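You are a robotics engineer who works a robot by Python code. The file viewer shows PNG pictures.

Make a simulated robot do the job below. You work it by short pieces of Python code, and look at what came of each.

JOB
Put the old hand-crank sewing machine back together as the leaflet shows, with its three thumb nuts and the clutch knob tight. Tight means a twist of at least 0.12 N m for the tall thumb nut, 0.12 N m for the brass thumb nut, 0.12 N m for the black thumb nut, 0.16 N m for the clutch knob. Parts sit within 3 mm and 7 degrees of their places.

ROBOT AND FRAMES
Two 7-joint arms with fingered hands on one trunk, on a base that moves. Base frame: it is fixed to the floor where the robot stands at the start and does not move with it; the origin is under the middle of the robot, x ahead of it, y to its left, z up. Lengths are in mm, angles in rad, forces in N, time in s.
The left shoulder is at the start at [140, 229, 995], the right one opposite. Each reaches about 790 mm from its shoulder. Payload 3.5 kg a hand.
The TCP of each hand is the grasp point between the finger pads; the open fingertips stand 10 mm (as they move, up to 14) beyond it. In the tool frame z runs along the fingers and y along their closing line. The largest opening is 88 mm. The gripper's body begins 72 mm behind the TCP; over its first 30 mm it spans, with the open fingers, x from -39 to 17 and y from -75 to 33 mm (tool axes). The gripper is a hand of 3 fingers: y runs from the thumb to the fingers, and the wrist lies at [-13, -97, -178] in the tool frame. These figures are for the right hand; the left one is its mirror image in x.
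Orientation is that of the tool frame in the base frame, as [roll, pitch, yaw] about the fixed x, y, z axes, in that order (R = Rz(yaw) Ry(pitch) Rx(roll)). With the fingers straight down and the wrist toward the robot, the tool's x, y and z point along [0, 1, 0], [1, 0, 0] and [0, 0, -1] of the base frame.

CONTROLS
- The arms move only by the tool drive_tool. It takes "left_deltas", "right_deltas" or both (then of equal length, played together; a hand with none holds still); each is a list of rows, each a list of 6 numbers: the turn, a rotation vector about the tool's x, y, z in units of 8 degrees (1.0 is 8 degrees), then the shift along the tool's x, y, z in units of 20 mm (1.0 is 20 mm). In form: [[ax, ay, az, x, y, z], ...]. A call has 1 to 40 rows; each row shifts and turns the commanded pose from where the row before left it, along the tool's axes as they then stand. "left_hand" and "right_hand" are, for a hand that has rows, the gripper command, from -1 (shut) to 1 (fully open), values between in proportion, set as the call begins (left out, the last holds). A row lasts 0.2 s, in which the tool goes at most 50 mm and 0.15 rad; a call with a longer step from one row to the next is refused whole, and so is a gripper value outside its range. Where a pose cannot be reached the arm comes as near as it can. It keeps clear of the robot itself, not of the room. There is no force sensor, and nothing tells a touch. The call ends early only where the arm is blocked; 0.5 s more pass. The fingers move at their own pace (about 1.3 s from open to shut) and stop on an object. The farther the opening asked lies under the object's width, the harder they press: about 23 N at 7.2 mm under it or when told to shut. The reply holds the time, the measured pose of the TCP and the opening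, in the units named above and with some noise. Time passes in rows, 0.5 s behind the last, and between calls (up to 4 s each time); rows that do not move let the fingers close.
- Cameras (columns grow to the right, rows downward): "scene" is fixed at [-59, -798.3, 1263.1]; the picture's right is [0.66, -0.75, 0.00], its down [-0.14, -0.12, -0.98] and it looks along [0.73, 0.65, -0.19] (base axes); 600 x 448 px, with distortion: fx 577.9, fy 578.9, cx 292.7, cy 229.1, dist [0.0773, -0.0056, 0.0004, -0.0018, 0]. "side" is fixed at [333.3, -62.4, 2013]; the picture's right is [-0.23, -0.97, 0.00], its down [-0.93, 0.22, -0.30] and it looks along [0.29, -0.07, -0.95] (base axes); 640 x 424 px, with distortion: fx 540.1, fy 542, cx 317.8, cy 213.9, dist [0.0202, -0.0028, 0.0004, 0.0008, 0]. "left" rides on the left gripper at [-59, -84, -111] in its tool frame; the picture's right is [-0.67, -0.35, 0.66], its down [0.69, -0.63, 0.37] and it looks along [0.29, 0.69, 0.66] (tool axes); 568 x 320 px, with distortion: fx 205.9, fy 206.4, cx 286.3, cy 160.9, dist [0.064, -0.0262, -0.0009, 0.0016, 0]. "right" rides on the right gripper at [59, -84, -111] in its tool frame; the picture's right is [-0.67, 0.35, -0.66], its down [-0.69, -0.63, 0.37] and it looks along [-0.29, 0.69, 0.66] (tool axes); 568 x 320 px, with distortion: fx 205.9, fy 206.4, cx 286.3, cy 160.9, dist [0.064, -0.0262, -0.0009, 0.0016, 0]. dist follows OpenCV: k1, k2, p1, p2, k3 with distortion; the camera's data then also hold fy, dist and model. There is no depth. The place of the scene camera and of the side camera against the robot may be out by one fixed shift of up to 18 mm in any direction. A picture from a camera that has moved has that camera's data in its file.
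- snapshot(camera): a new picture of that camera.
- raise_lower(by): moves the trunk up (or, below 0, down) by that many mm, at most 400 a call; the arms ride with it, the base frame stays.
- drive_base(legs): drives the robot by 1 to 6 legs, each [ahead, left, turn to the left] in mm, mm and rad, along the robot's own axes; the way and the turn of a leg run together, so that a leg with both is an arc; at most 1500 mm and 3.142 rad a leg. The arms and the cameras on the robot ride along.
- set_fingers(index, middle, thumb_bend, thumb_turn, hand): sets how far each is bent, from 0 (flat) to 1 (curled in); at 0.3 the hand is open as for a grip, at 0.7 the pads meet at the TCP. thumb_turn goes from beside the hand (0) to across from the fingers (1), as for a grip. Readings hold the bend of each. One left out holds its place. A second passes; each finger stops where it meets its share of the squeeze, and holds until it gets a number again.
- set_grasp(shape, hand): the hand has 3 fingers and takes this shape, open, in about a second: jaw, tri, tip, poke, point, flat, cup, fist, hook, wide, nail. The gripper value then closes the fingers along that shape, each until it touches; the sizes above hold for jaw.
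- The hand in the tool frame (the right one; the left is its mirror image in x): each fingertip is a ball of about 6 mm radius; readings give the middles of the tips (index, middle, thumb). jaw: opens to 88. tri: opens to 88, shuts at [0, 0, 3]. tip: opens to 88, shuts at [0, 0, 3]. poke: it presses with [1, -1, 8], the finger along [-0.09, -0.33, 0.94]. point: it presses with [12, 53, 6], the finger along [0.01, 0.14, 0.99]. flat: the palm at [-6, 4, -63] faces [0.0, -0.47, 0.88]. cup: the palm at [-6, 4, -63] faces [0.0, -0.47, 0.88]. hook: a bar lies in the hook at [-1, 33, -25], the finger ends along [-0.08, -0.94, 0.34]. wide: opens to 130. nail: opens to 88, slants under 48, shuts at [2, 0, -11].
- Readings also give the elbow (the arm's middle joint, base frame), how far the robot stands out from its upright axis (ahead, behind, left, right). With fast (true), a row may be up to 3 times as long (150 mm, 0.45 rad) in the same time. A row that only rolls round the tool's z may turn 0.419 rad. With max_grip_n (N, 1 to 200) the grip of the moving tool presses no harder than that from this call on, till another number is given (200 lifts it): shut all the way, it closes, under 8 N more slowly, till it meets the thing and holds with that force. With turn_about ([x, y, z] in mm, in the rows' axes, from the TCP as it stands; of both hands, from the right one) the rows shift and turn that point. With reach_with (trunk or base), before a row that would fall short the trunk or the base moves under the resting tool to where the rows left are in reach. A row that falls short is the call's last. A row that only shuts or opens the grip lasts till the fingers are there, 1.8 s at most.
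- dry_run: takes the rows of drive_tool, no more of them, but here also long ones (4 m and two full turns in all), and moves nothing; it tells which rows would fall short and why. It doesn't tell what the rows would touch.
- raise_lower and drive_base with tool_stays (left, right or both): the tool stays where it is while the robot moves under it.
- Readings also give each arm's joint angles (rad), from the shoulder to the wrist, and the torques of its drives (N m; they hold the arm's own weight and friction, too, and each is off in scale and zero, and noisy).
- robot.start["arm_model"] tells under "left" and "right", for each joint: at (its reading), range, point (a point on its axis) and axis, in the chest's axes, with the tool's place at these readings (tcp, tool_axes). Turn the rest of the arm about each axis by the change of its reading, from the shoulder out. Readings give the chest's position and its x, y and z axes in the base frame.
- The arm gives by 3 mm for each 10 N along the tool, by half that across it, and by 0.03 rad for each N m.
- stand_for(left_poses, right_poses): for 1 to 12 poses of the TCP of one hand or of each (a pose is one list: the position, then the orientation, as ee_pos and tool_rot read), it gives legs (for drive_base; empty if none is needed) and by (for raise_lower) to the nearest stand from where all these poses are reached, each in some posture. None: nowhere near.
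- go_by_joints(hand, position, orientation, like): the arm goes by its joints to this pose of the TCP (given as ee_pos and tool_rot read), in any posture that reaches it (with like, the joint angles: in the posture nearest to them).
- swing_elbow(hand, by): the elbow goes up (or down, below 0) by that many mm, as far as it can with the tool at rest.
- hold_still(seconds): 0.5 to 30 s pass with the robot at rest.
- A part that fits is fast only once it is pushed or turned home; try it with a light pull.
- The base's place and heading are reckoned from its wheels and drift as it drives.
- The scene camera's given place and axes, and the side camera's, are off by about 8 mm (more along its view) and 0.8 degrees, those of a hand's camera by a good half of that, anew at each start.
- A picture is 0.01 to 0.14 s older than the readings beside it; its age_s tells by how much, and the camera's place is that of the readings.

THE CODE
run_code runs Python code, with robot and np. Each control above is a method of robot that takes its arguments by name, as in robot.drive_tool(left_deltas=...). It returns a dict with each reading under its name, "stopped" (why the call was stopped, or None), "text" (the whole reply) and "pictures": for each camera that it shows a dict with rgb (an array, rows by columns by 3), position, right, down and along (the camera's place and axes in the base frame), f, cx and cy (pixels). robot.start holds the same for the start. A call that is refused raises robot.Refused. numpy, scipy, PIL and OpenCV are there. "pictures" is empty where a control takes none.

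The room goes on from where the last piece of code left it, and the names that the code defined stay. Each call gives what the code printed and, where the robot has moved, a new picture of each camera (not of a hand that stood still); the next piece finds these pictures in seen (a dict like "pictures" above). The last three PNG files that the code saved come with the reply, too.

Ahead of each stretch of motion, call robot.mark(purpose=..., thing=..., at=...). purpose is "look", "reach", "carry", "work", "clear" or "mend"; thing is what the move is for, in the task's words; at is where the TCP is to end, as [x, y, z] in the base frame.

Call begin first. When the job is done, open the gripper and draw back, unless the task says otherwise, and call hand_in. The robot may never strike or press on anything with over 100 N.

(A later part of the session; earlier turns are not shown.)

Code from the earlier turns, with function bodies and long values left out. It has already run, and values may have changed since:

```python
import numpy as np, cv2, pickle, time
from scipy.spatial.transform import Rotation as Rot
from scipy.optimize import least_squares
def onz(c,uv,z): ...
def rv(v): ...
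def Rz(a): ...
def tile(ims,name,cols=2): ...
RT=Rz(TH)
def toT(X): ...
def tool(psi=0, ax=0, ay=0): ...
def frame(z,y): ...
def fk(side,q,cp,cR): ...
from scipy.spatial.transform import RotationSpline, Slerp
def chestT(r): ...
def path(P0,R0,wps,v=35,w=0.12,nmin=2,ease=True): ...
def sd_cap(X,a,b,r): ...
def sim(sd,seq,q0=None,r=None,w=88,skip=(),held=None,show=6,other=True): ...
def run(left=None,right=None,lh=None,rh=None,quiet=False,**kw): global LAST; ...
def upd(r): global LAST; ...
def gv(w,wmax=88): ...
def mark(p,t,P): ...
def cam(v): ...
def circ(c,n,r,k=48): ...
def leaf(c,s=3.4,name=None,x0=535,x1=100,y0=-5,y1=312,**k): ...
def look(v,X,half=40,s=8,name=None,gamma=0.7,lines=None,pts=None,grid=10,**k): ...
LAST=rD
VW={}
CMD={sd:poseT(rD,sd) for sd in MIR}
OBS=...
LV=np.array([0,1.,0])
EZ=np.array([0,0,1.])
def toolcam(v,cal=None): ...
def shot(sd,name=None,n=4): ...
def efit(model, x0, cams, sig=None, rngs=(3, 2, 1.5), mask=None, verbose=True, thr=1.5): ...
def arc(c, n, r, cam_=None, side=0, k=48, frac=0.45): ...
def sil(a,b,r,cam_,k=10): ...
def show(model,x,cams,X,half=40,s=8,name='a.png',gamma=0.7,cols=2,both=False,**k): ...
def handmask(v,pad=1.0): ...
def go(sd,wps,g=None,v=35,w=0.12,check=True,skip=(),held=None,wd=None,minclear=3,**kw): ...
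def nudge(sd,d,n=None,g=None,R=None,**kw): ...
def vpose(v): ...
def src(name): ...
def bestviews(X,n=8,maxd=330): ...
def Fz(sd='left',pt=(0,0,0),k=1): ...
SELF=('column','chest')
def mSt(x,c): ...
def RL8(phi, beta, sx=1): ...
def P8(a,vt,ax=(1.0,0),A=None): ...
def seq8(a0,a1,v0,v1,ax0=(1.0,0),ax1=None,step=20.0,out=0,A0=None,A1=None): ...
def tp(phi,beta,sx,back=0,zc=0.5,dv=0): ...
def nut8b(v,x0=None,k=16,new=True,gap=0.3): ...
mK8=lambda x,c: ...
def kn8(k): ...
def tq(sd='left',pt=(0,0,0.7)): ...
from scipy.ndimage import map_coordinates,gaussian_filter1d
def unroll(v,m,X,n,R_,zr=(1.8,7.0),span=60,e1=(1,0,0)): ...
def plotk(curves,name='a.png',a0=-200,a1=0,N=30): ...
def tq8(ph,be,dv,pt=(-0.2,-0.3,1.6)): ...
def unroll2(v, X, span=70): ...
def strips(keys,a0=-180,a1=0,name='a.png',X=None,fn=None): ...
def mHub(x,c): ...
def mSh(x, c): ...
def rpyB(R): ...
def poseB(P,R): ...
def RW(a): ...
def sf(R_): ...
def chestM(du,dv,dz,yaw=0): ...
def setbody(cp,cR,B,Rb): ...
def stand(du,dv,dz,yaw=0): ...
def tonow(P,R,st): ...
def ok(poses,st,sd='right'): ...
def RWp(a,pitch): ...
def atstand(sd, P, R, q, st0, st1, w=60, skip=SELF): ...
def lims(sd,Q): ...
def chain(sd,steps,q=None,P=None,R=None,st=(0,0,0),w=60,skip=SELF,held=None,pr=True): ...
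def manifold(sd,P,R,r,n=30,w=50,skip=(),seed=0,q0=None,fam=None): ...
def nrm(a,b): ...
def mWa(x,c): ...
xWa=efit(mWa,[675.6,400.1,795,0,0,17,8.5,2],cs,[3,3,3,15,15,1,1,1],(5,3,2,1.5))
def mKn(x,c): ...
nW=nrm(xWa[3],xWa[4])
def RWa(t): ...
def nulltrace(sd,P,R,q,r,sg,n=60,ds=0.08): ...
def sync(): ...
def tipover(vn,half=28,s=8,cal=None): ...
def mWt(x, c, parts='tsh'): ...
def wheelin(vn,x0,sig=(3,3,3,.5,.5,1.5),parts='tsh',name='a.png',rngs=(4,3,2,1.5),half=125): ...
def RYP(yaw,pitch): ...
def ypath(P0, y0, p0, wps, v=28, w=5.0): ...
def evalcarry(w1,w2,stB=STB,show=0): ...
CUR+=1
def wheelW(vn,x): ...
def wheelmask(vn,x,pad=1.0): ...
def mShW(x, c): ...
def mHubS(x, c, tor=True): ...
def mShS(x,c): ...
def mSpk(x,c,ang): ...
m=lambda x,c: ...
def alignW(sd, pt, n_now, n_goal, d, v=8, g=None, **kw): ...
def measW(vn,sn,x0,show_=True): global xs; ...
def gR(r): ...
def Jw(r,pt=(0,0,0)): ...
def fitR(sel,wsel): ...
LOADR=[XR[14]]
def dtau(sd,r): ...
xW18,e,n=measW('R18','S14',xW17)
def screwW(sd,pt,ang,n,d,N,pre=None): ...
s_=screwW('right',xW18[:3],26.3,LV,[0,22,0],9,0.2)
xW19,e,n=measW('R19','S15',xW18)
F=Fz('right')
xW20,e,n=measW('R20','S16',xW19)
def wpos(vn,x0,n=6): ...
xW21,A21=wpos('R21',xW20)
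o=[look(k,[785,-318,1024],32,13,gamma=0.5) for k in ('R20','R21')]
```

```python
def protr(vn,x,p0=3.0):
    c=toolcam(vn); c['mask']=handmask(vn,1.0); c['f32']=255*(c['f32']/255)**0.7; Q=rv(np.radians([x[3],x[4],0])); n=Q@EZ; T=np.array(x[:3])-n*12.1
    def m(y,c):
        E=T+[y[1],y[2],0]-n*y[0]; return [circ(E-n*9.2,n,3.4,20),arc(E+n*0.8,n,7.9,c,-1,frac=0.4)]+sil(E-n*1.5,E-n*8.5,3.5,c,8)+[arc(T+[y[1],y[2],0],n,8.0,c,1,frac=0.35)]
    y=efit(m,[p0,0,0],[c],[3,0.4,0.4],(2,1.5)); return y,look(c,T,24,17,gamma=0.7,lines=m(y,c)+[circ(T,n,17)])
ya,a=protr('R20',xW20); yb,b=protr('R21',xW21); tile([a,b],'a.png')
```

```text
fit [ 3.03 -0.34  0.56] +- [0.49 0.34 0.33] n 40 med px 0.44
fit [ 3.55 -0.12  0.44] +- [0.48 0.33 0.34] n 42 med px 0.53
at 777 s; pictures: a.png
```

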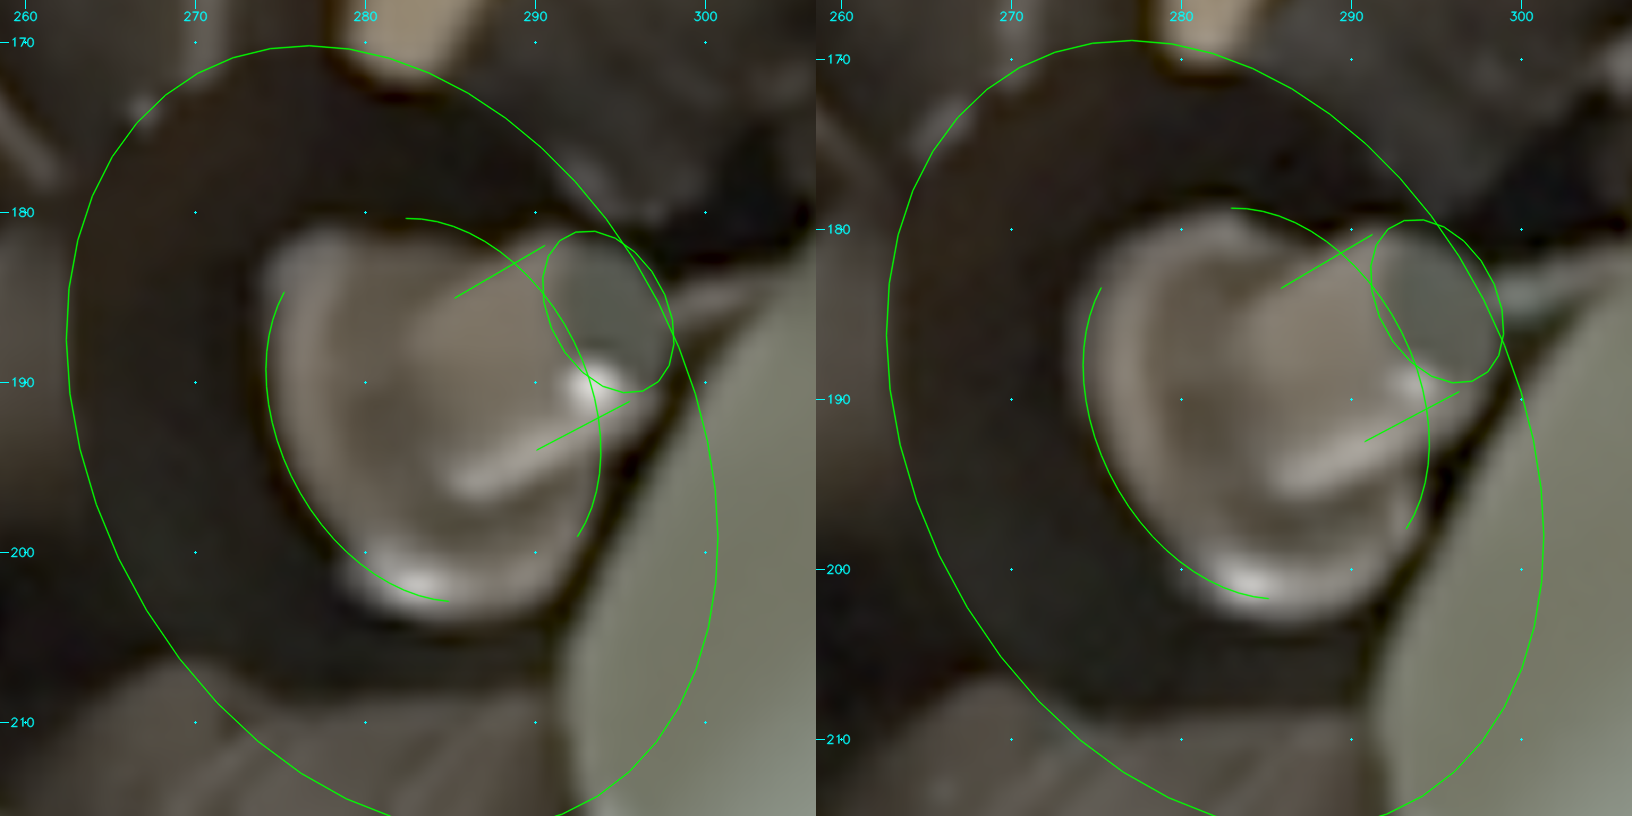

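```python
shot('side','S17',n=16)
def shift(a,b,box):
    A=VW[a]['f32'].mean(2); B=VW[b]['f32'].mean(2); m=np.zeros(A.shape,np.uint8)
    for x0,y0,x1,y1 in box: m[y0:y1,x0:x1]=1
    Ag=cv2.GaussianBlur(A,(0,0),0.7); Bg=cv2.GaussianBlur(B,(0,0),0.7); ys,xs_=np.nonzero(m)
    f=lambda p:map_coordinates(Bg,[ys+p[1],xs_+p[0]],order=3,prefilter=True)*p[2]-Ag[ys,xs_]
    return least_squares(f,[0.01,0.01,1],loss='soft_l1',f_scale=3).x[:2]
BX=[(519,117,541,136),(514,174,534,188),(534,136,541,160)]
print('13->20 N',shift('S16','S17',BX)*2.0,'mm')
nudge('right',[0,-11,0],n=3); print(Fz('right')); xW22,A22=wpos('R22',xW21); print(A22); shot('side','S18',n=16); print('20 N->now',shift('S17','S18',BX)*2.0); yc,a=protr('R22',xW22)
```

```text
13->20 N [0.02 0.01] mm
NOTE ["right joints allow a turn about the tool's z of: [4.538, -1.396]"]
right P [ 786.  -322.7 1026.3] err [ 1.1  1.3 -0.3] rot [-0.1  0.  -0.1] w 24.4 q [ 1.99  1.53 -1.86  1.64 -0.75  1.58 -1.63] elb [ 527. -577. 1191.] stop None
[-1.4 -1.9  3.4]
R22 ee-cmd [ 1.1  1.3 -0.3] cam-cmd [0.8 1.3 0.2] rot [-0.04 -0.02 -0.02]
fit [ 0.32  1.69  3.25  1.64 -3.83 60.61] +- [0.13 0.14 0.2  0.3  0.25 0.2 ] n 205 med px 0.25
[ 785.64 -302.13 1024.64]
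20 N->now [ 0.03 -0.04]
fit [ 3.76 -0.04  0.27] +- [0.47 0.3  0.34] n 43 med px 0.65
at 778 s; pictures: scene, side
```

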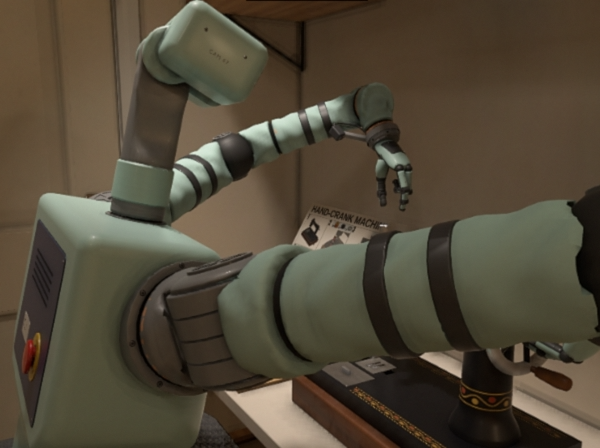

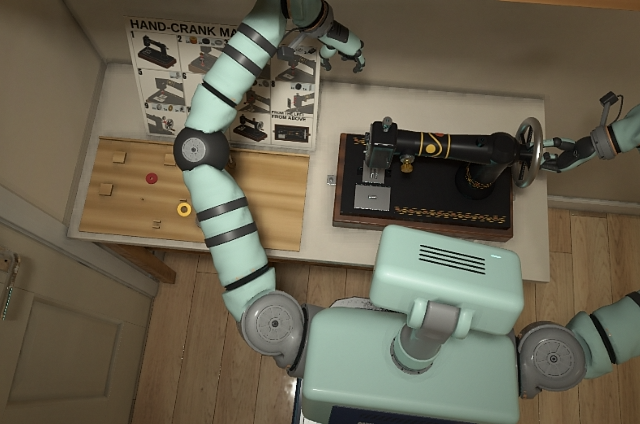

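```python
def hangle(vn,x):
    P,R=vpose(vn); Q=rv(np.radians([x[3],x[4],0])); e=R@Q@np.array([np.cos(np.radians(x[5])),np.sin(np.radians(x[5])),0]); return float(np.degrees(np.arctan2(e[0],-e[2])))
h=hangle('R22',xW22); print(h)
run(right=screwW('right',xW22[:3],h,LV,[0,0.5,0],2)); shot('right','R23',n=6); xW23=wheelin('R23',xW22,sig=(3,3,5,8,8,4),rngs=(5,3,2,1.5),name=None); print(hangle('R23',xW23),Fz('right'))
mark('clear','hand wheel',CMD['right'][0]+[0,-70,0])
run(right=[CMD['right']]*2,rh=gv(50),max_grip_n=200); LOADR[0]=0
shot('right','R24',n=8); xW24=wheelin('R24',xW23,sig=(3,3,5,8,8,4),rngs=(5,3,2,1.5)); print(hangle('R24',xW24),Fz('right')); shot('side','S19',n=12); print(shift('S18','S19',BX)*2)
```

```text
5.74642030708228
NOTE ["right joints allow a turn about the tool's z of: [4.363, -1.396]"]
right P [ 785.4 -322.7 1026.3] err [ 0.4  0.8 -0.2] rot [-0.  -0.2  0. ] w 24.4 q [ 1.99  1.5  -1.87  1.59 -0.76  1.68 -1.61] elb [ 536. -572. 1190.] stop None
R23 ee-cmd [ 0.4  0.8 -0.2] cam-cmd [-0.   0.8  1.3] rot [-0.02 -0.24  0.03]
fit [ 0.61  1.71  3.68  1.86 -3.72 59.34] +- [0.12 0.14 0.18 0.3  0.26 0.19] n 208 med px 0.24
1.490932233009102 [-1.1 -2.8  4.8]
NOTE ["right joints allow a turn about the tool's z of: [4.363, -1.396]"]
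right P [ 784.9 -322.4 1026.5] err [-0.1  1.1 -0. ] rot [ 0.  -0.2  0.2] w 50.3 q [ 1.98  1.5  -1.87  1.59 -0.76  1.67 -1.61] elb [ 537. -571. 1189.] stop None
R24 ee-cmd [-0.1  1.1 -0. ] cam-cmd [0.8 1.1 0.1] rot [-0.05 -0.12  0.08]
fit [ 0.25  1.09  2.24  1.68 -3.7  60.15] +- [0.11 0.14 0.18 0.32 0.27 0.22] n 206 med px 0.24
0.5554364022422571 [-0.1  0.9 -0.5]
[-0.02  0.2 ]
at 781 s; pictures: scene, right, side, a.png
```

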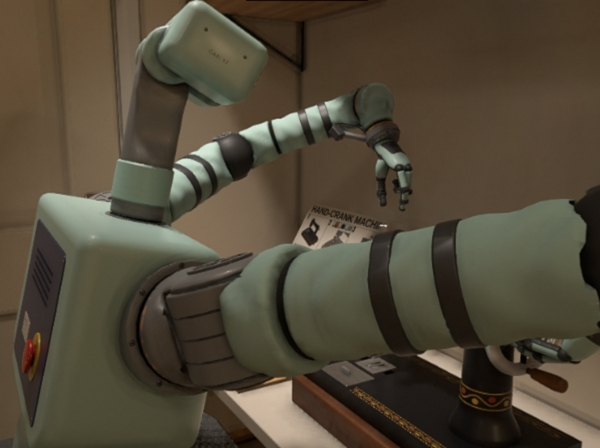

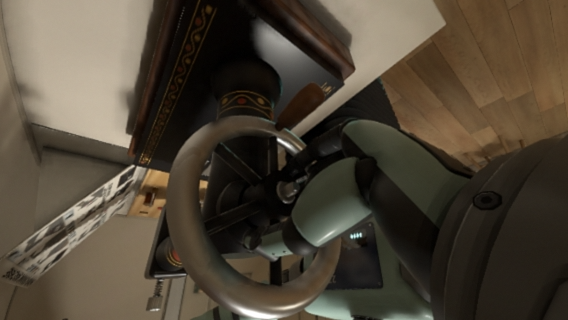

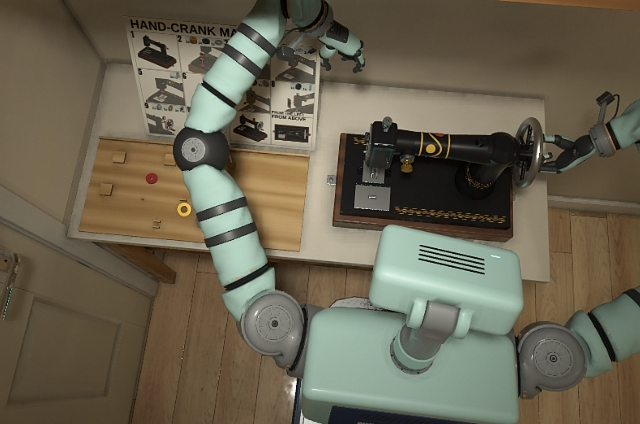

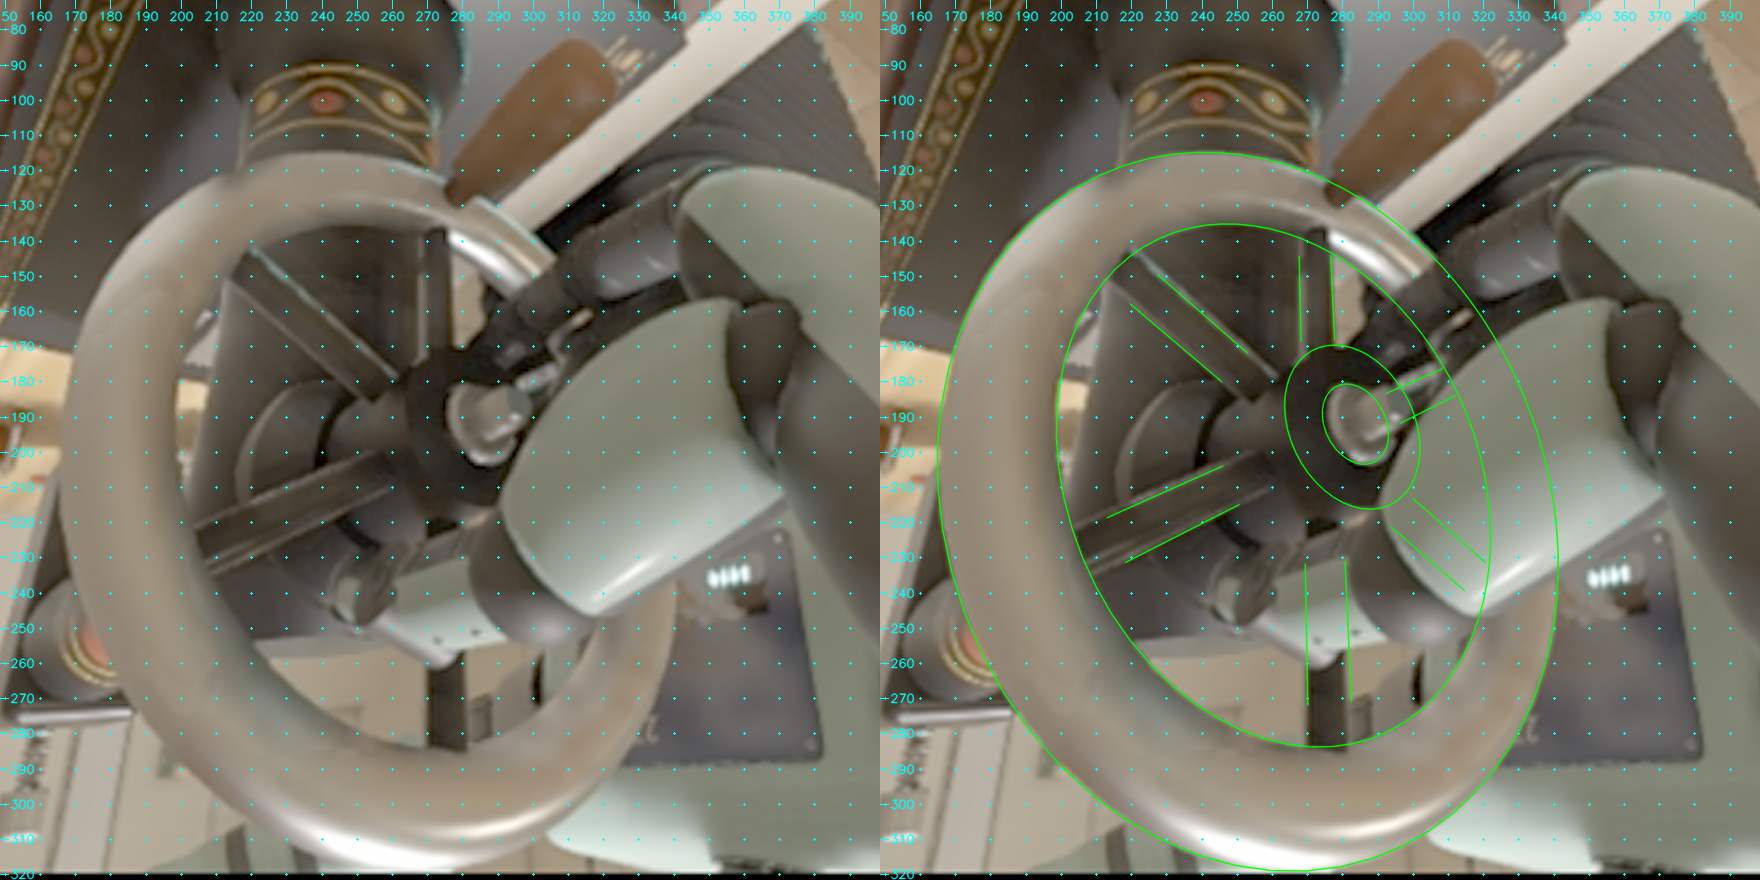

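```python
o=[leaf(k,s=11,x0=215,x1=112,y0=20,y1=95,auto=True,sharp=0.6) for k in ('R8','LA','R9')]; tile(o[:2],'a.png',1)
print(bestviews([890,160,830],8,400))
```

```text
[(195, 'L98', -21, 38), (208, 'L95', -22, 45), (249, 'R9', -35, 22), (251, 'R11', -35, 22), (252, 'R10', -35, 22), (259, 'R13', -35, 26), (260, 'R12', -35, 26), (267, 'L16', -23, 12)]
at 781 s; pictures: a.png
```

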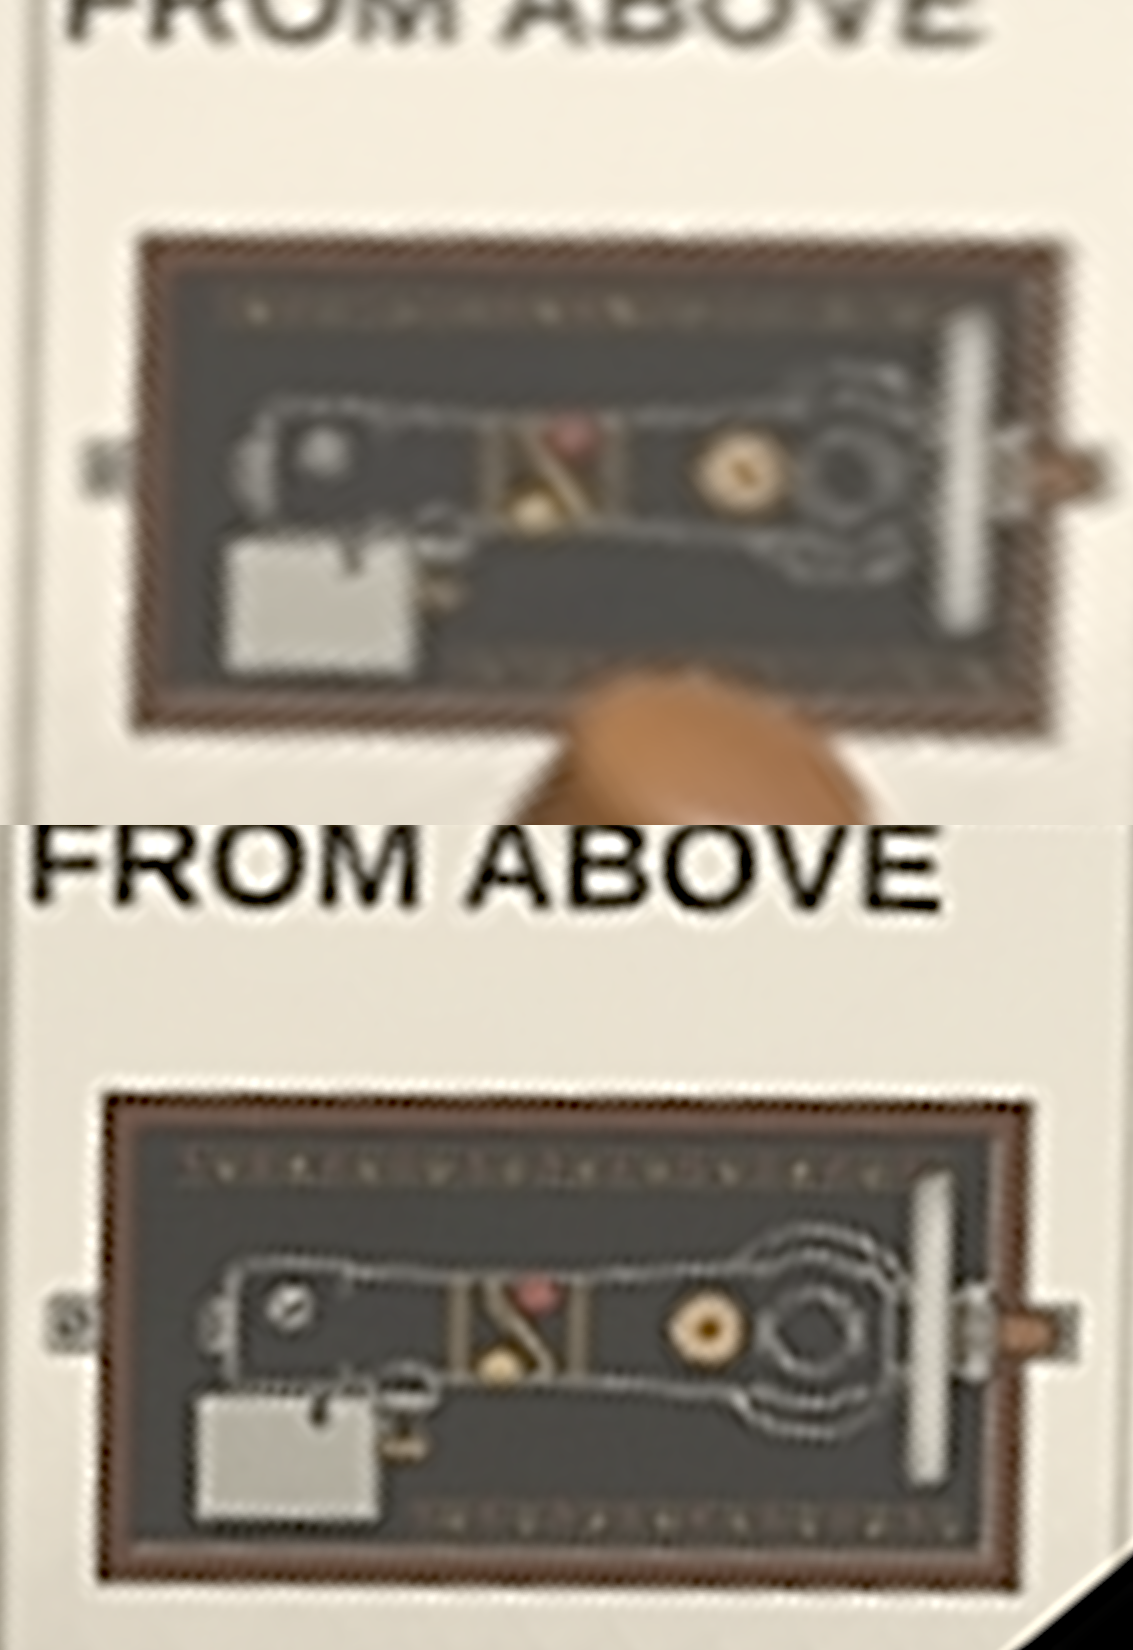

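```python
WC=np.array([786.7,-318.7,1024.45])
def sd_wheel(X):
    d=X-WC; rr=np.hypot(d[:,0],d[:,2]); tor=np.hypot(rr-62,d[:,1])-8; hub=np.maximum(rr-17,np.abs(d[:,1]-2.6)-15); disc=np.maximum(rr-62,np.abs(d[:,1])-4)
    return np.minimum(np.minimum(tor,hub),disc)
OBS['wheel']=sd_wheel; OBS['whandle']=lambda X:sd_cap(X,WC+[0,-14,-61],WC+[0,-48,-61],8.7)
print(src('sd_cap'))
STA=(3,144,-100); STB=(0,-121,-100); WAc=xWa[:3]-nW*0.9; PWa=WAc+nW*2.8
def jpose(sd,q,st):
    r=stand(*st); p,A,pts,_=fk(sd,np.array(q,float),*chestT(r)); return p,A
for qm in ([2.55,1.2,-1.65,1.95,-1.6,1.2,-2.2],[2.5,1.2,-1.6,1.9,-1.5,1.0,-2.4]):
    p,A=jpose('right',qm,STB); print(p.round(),'z',A[:,2].round(2),'y',A[:,1].round(2))
P0,R0=CMD['right']
def trial2(Pm,Rm,show=True):
    Rs=Slerp([0,1],Rot.from_matrix([R0,Rm])); Rs2=Slerp([0,1],Rot.from_matrix([Rm,RWa(1)]))
    a=[(P0+[0,-45,0],R0),(P0+[-25,-70,45],Rs(0.2).as_matrix()),((715,-360,1135),Rs(0.6).as_matrix()),(Pm,Rm)]
    b=[((690,230,1080),Rs2(0.5).as_matrix()),(PWa+nW*110,RWa(1)),(PWa+nW*25,RWa(1))]
    chain('right',[a,STA,b],st=STB,w=50,skip=SELF+('wheel','table','washer')); return a,b
for Pm,Rm in [((700,-230,1160),tool(10)),((700,-200,1160),frame([0.1,0.25,-1],[0.85,0.5,0])),((720,-200,1160),frame([0.2,0.25,-1],[0.7,0.7,0]))]:
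    print(); trial2(Pm,Rm)
stand(*STB);
```

```text
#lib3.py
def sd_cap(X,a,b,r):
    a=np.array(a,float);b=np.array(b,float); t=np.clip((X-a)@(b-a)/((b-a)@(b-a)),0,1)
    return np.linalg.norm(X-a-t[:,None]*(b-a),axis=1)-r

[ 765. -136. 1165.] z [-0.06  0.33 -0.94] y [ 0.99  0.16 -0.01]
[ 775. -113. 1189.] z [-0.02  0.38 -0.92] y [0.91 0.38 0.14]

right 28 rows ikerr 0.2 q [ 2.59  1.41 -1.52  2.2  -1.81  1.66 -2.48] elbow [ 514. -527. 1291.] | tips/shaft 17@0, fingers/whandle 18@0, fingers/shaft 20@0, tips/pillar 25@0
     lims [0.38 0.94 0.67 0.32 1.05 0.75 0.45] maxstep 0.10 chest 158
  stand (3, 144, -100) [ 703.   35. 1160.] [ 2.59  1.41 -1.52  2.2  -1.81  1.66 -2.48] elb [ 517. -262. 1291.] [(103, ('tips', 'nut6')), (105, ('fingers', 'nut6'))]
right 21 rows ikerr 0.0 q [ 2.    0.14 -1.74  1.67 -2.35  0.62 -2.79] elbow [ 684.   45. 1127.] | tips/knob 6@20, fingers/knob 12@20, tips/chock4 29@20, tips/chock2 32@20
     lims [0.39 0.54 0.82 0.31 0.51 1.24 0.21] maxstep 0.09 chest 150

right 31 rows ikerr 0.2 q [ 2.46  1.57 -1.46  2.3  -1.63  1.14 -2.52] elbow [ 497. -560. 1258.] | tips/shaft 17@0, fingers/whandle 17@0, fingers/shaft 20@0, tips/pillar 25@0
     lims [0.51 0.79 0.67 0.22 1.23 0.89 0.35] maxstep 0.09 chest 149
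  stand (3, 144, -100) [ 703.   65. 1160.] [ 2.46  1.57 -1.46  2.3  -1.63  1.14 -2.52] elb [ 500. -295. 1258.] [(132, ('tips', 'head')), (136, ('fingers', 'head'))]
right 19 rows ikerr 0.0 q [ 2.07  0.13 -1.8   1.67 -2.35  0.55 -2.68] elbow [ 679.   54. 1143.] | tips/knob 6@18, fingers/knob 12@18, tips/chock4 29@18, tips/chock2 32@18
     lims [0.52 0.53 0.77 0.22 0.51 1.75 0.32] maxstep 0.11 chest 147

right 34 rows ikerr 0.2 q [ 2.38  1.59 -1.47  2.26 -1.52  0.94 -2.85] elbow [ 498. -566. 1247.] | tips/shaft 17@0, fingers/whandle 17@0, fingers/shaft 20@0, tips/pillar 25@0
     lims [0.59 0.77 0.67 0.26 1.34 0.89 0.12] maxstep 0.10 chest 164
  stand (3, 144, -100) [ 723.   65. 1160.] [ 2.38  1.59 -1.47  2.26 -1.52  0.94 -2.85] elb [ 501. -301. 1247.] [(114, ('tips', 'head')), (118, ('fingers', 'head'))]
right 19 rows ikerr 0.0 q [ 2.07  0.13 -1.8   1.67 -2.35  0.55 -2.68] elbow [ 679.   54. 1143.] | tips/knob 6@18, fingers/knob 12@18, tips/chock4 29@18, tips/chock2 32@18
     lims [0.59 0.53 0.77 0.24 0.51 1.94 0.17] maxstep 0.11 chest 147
at 781 s; pictures: none, as the robot has not moved
```

```python
OBS['knob']=lambda X:np.minimum(np.maximum(np.hypot(X[:,0]-656.3,X[:,1]-350.4)-21.4,X[:,2]-800.5),np.maximum(np.hypot(X[:,0]-656.3,X[:,1]-350.4)-15,X[:,2]-804))
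a,b=trial2((705,-205,1160),frame([0.08,0.22,-1],[0.9,0.42,0]))
keep=dict(CMD); sync(); CMD.update(keep)
mark('reach','brass washer',PWa)
r=go('right',a,v=35,w=0.13,skip=SELF+('wheel',),wd=50)
if r and not r['stopped']:
    shot('right','R25',n=4); shot('scene','C31',n=10); shot('side','S20',n=10); print(shift('S19','S20',BX)*2)
```

```text
right 30 rows ikerr 0.3 q [ 2.48  1.54 -1.47  2.27 -1.67  1.24 -2.48] elbow [ 502. -554. 1263.] | tips/shaft 17@0, fingers/whandle 18@0, fingers/shaft 20@0, tips/pillar 25@0
     lims [0.49 0.81 0.67 0.24 1.19 0.87 0.4 ] maxstep 0.09 chest 153
  stand (3, 144, -100) [ 708.   60. 1160.] [ 2.48  1.54 -1.47  2.27 -1.67  1.24 -2.48] elb [ 505. -289. 1263.] [(127, ('tips', 'nut6')), (129, ('fingers', 'nut6'))]
right 20 rows ikerr 0.0 q [ 2.06  0.13 -1.79  1.67 -2.35  0.56 -2.69] elbow [ 679.   53. 1141.] | tips/knob 8@19, fingers/knob 14@19, tips/chock4 29@19, tips/chock2 32@19
     lims [0.5  0.53 0.77 0.24 0.51 1.66 0.3 ] maxstep 0.10 chest 148
base [302.2 -86.1   0. ] head -1.68 chest [ 342.2  -88.5 1080.4] pitch 13.2
left [ 889.    56.3 1112. ] [ 1.96  1.02 -1.21  1.1  -1.46  1.86  1.64] [ 659.  278. 1193.] 40.3
right [ 784.9 -322.4 1026.5] [ 1.98  1.5  -1.87  1.59 -0.76  1.67 -1.61] [ 537. -571. 1189.] 50.3
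right 24 rows ikerr 0.0 q [ 2.48  1.52 -1.47  2.24 -1.66  1.24 -2.49] elbow [ 500. -553. 1261.] | fingers/whandle 18@0, tips/shaft 18@0, fingers/shaft 22@0, tips/whandle 25@1
NOTE ["right joints allow a turn about the tool's z of: [5.76, -0.349]"]
right P [ 705.2 -206.3 1161.4] err [ 0.2 -1.3  1.4] rot [-0.1  0.  -0.1] w 50.2 q [ 2.48  1.52 -1.47  2.25 -1.66  1.25 -2.49] elb [ 498. -552. 1266.] stop None
R25 ee-cmd [ 0.2 -1.3  1.4] cam-cmd [ 1.5 -2.2  2.9] rot [-0.19  0.05 -0.16]
[0.12 0.01]
at 786 s; pictures: scene, right, side
```

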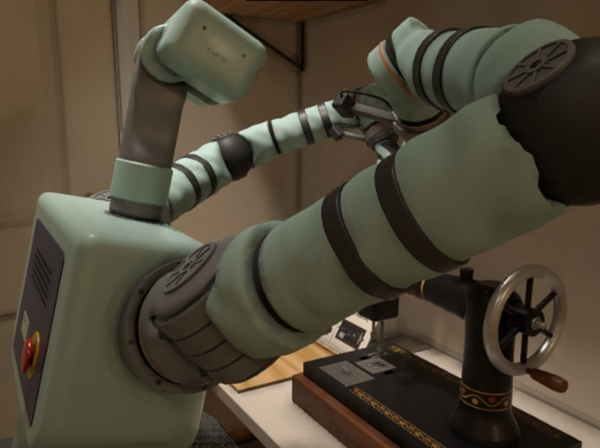

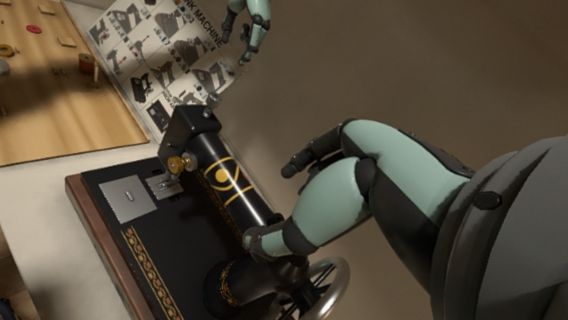

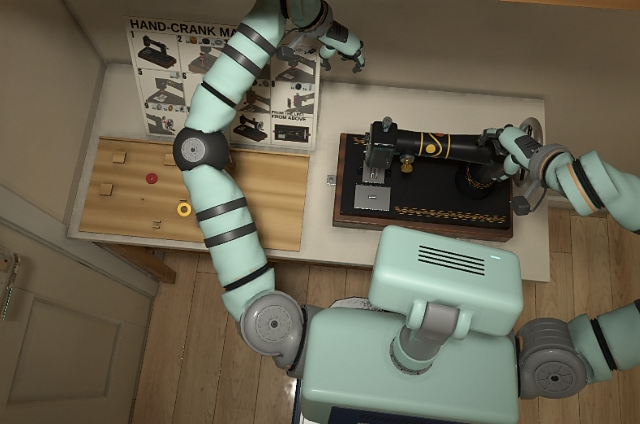

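```python
def basepose(r):
    x,y,h=r['robot x, y, heading']; return toT([x,y,0]),RT.T@Rz(np.degrees(h))
def drive(ahead,left,turn=0):
    global CUR
    B1,R1=basepose(LAST); keep=dict(CMD); r=upd(robot.drive_base(legs=[[float(ahead),float(left),float(turn)]])); CUR+=1; t=r['text'].split('clock')[0].strip()
    if t: print(t)
    sync(); B2,R2=basepose(LAST)
    if not r['stopped']:
        for sd,(P,R) in keep.items(): CMD[sd]=(B2+R2@R1.T@(P-B1),R2@R1.T@R)
    return r
drive(0,266)
Rs2=Slerp([0,1],Rot.from_matrix([CMD['right'][1],RWa(1)]))
b=[((690,230,1080),Rs2(0.5).as_matrix()),(PWa+nW*120,RWa(1)),(PWa+nW*32,RWa(1))]
r=go('right',b,g=gv(43),v=35,w=0.13,skip=SELF+('table','washer'),wd=43)
if r: shot('right','R26',n=10)
```

```text
base [305.2 172.8   0. ] head -1.63 chest [ 345.6  172.9 1081.6] pitch 13.0
left [ 897.3  316.8 1110.4] [ 1.96  1.02 -1.21  1.1  -1.46  1.86  1.64] [ 669.  535. 1195.] 40.3
right [ 714.    55.4 1162.6] [ 2.48  1.52 -1.47  2.24 -1.66  1.25 -2.49] [ 506. -294. 1262.] 50.2
right 16 rows ikerr 0.0 q [ 2.09  0.12 -1.78  1.66 -2.29  0.55 -2.72] elbow [ 673.   50. 1146.] | tips/knob 14@15, fingers/knob 20@15, tips/chock4 34@15, tips/chock2 38@15
NOTE ["right joints allow a turn about the tool's z of: [0.524, 0.0]"]
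right P [670.9 398.9 827.6] err [7.  0.1 0.2] rot [-0.3  0.4 -0.6] w 42.3 q [ 2.12  0.11 -1.8   1.66 -2.27  0.53 -2.69] elb [ 671.   52. 1153.] stop None
R26 ee-cmd [7.  0.1 0.2] cam-cmd [ 8.  -0.3 -0.2] rot [-0.37  0.35 -0.57]
at 792 s; pictures: scene, right, left, side
```

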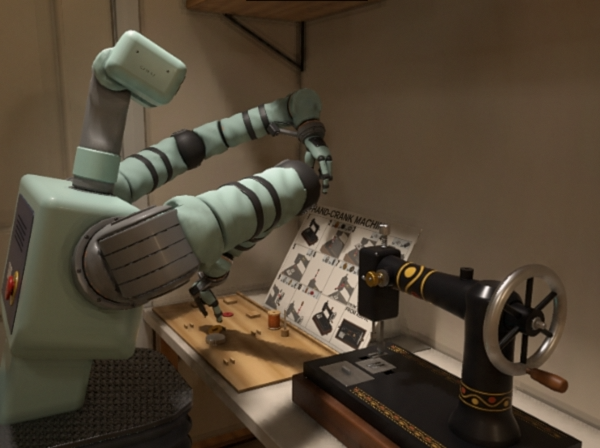

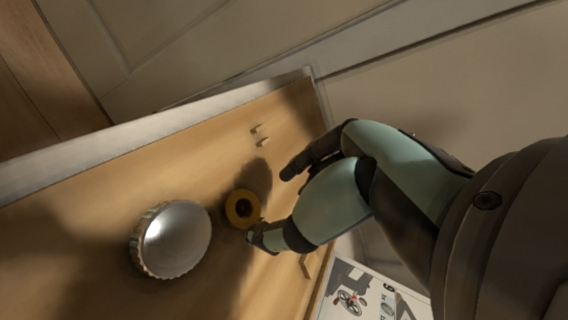

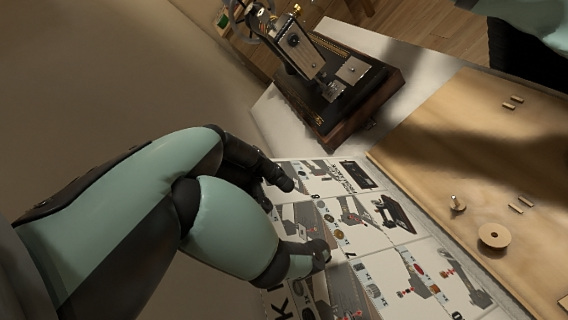

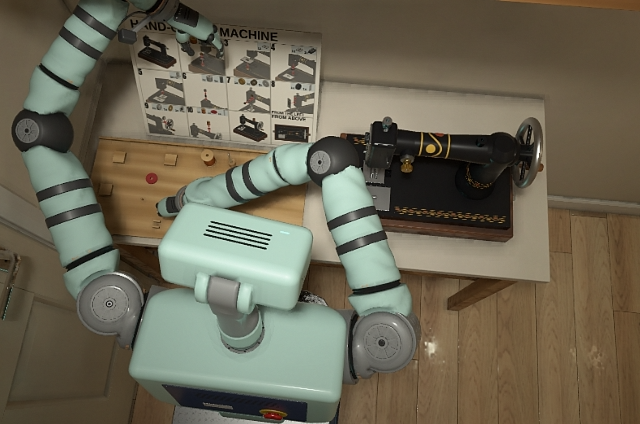

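```python
def drive(ahead,left,turn=0):
    global CUR
    r=upd(robot.drive_base(legs=[[float(ahead),float(left),float(turn)]])); CUR+=1; t=r['text'].split('clock')[0].strip()
    if t: print(t)
    sync(); return r
CMD['right']=vpose('R26')
def mWat(x,c,t=1.8):
    n=rv(np.radians([x[3],x[4],0]))@EZ; T=np.array(x[:3])
    return [arc(T,n,15.9,c,-1,frac=0.5),circ(T,n,8.26,32),arc(T+n*t,n,15.9,c,1,frac=0.33)]
def washin(vn,x0,sig=(3,3,2,1,1),name='a.png',rngs=(4,3,2,1.5),half=32,m=None,pad=1.05):
    m=m or mWat; c=toolcam(vn); c['mask']=handmask(vn,pad); c2=dict(c); f=c['f32']; c2['f32']=255*(f/255)**0.6
    x=efit(m,x0,[c2],sig,rngs)
    if name: show(m,x,[c],x[:3],half,430/half,name,0.5,both=True)
    return x
P,R=vpose('R26'); x0=np.r_[R.T@(xWa[:3]-P),0,0]; nt=R.T@(-nW); x0[3]=-np.degrees(nt[1]); x0[4]=np.degrees(nt[0]); print(x0)
xa26=washin('R26',x0,sig=(4,4,1.0,.7,.7),rngs=(7,5,3,2,1.5)); print('world',P+R@xa26[:3],LAST['right_fingertips'])
```

```text
[ 6.71  1.77 31.43 -0.48 -0.41]
fit [ 7.97  3.24 31.53 -0.34 -0.4 ] +- [0.41 0.59 0.92 0.68 0.69] n 56 med px 0.55
world [673.85 402.25 794.99] [[0.5, 26.4, 3.8], [-6.5, -3.8, -40.1], [-0.1, -28.6, 1.5]]
at 792 s; pictures: a.png
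```

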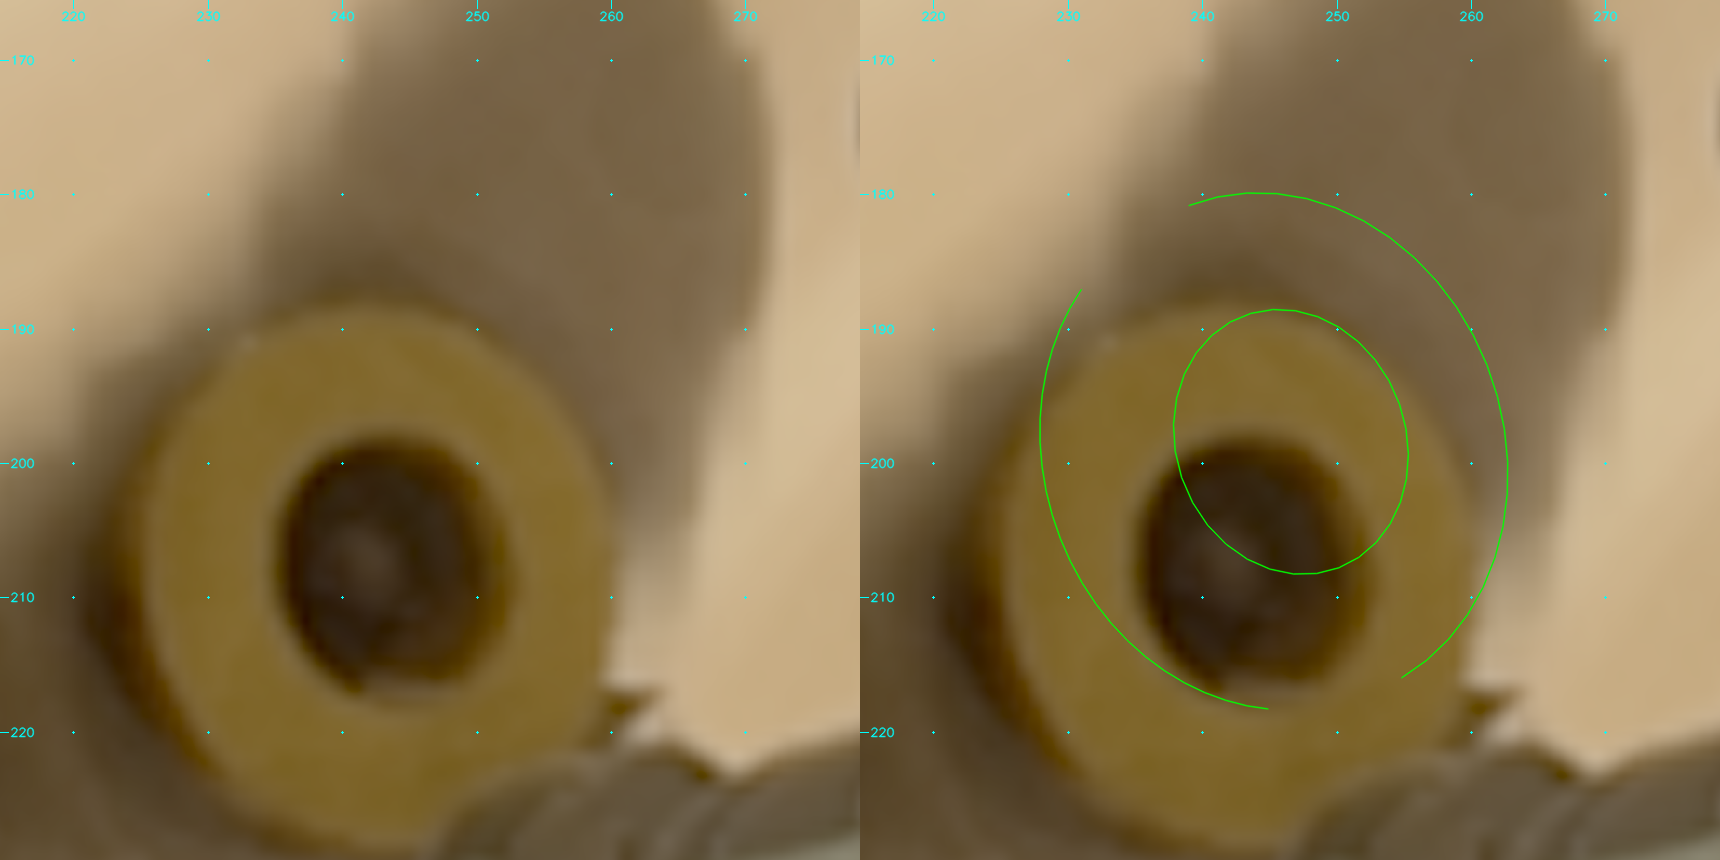

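```python
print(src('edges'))
Xw=onz(cam('R26'),np.array([243.7,207.7]),795.5); print(Xw); x0[:3]=R.T@(Xw-P)
def washin(vn,x0,sig=(3,3,2,1,1),name='a.png',rngs=(4,3,2,1.5),half=32,m=None,pad=1.05,col=0.0):
    m=m or mWat; c=toolcam(vn); c['mask']=handmask(vn,pad); c2=dict(c); f=255*(c['f32']/255)**0.6
    if col: g=f[...,0]*0.5+f[...,1]*0.5-col*f[...,2]; f=np.repeat(g[...,None],3,2)
    c2['f32']=f; x=efit(m,x0,[c2],sig,rngs)
    if name: show(m,x,[c],x[:3],half,430/half,name,0.5,both=True)
    return x
for col in (0,0.6,1.0):
    xa26=washin('R26',x0,sig=(4,4,1.5,.7,.7),rngs=(3,2,1.5),col=col); print('world',P+R@xa26[:3])
```

```text
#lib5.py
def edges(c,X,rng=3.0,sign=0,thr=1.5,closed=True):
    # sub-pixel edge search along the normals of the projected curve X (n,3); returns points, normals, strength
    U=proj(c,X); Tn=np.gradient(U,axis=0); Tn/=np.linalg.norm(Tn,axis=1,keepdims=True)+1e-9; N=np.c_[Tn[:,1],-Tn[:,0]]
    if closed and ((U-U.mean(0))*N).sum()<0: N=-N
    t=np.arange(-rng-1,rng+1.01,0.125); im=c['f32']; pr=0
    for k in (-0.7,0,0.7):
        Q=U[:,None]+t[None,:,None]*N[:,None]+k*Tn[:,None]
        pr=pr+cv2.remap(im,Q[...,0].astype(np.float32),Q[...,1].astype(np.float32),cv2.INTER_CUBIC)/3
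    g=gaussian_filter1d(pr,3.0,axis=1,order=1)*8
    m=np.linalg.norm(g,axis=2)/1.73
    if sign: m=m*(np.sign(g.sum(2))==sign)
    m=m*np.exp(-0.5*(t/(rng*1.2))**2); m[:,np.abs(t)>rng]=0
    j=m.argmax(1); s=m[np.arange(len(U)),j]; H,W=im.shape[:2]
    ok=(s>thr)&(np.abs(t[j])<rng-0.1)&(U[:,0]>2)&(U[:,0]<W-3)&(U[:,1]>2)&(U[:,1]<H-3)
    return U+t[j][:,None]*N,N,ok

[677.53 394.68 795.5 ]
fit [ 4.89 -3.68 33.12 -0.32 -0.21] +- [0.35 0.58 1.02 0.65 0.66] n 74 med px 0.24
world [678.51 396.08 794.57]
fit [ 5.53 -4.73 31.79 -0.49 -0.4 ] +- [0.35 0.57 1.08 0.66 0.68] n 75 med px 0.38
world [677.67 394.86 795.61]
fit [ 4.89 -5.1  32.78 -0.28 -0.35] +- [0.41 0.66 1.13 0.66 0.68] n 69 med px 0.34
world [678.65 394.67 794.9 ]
at 792 s; pictures: a.png
```

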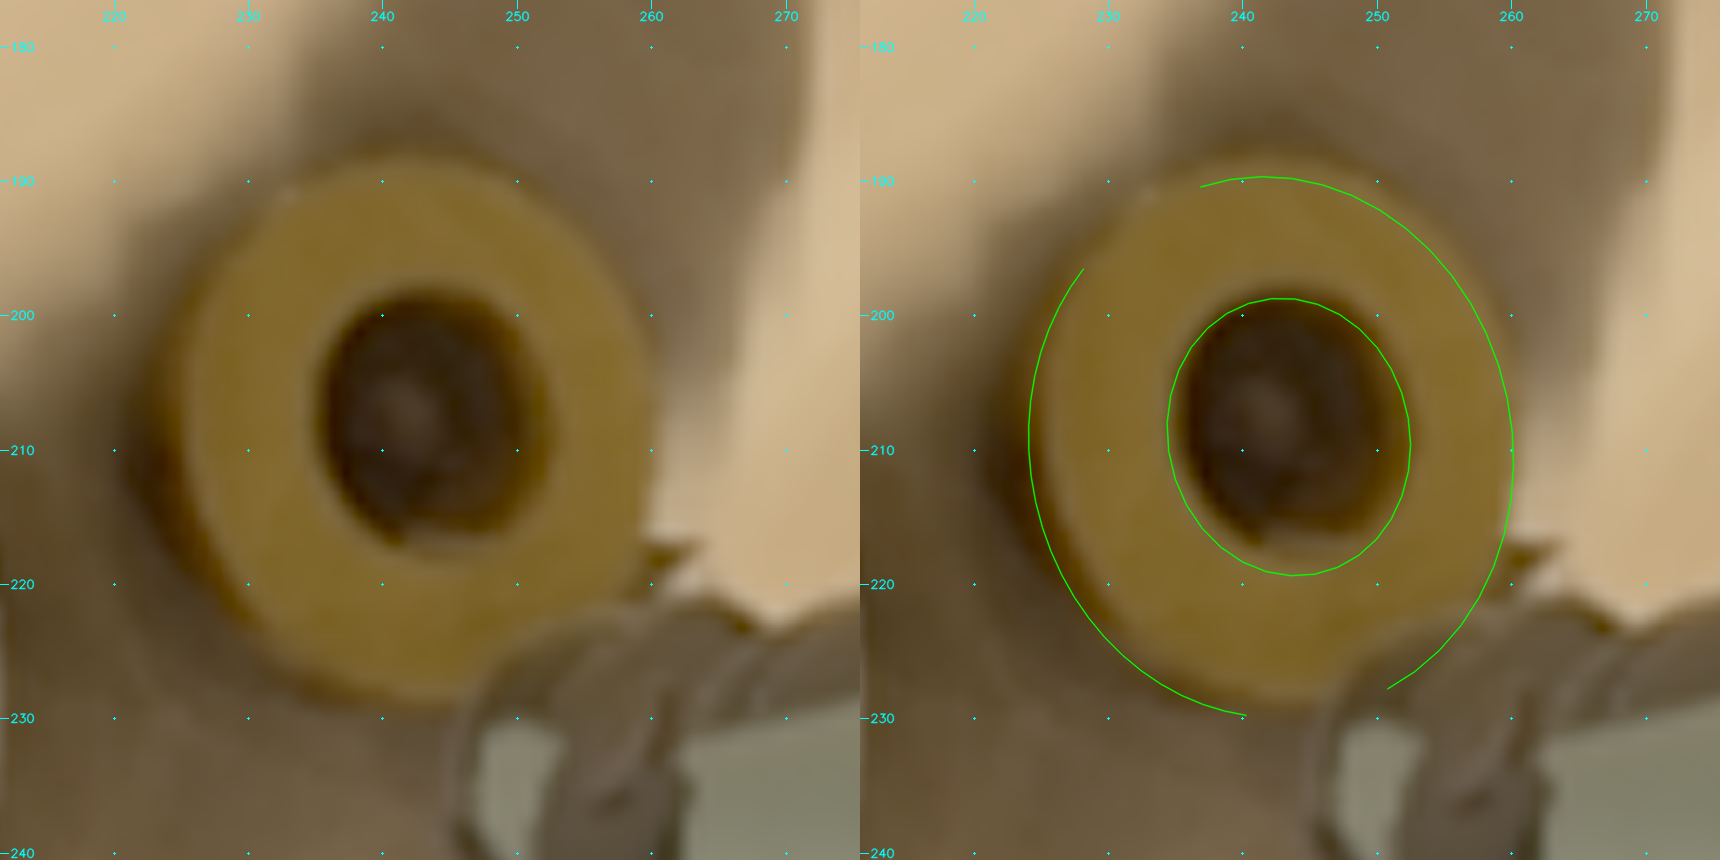

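```python
TA=np.array([0.0,-0.4,2.4]); xa=np.array([5.5,-4.5,31.9]); P,R=CMD['right']; d=R@(xa-TA-[0,0,6]); lat=R@((xa-TA)*[1,1,0])
run(right=path(P,R,[(P+lat+(d-lat)*0.55,R),(P+d,R)],v=7)); shot('right','R27',n=10); print(Fz('right'))
xa27=washin('R27',np.r_[TA+[0,0,6],-0.4,-0.4],sig=(3,3,1.5,.7,.7),rngs=(4,3,2,1.5)); P,R=vpose('R27'); print('world',P+R@xa27[:3],LAST['right_fingertips'])
```

```text
NOTE ["right joints allow a turn about the tool's z of: [0.349, 0.0]"]
right P [674.7 393.3 802.7] err [-0.1 -1.7 -0.7] rot [ 0.1  0.  -0.2] w 42.3 q [ 2.05  0.1  -1.82  1.64 -2.37  0.54 -2.66] elb [ 677.   50. 1132.] stop None
R27 ee-cmd [-0.1 -1.7 -0.7] cam-cmd [ 0.1 -2.3  0.4] rot [ 0.16 -0.05 -0.11]
[ 0.  -0.3 -0.3]
fit [-2.11  2.33  8.81 -0.21 -0.11] +- [0.51 0.88 1.16 0.65 0.68] n 57 med px 0.28
world [679.3  396.2  795.66] [[0.5, 26.4, 3.8], [-6.5, -3.8, -40.1], [-0.1, -28.6, 1.5]]
at 794 s; pictures: scene, right, side, a.png
```

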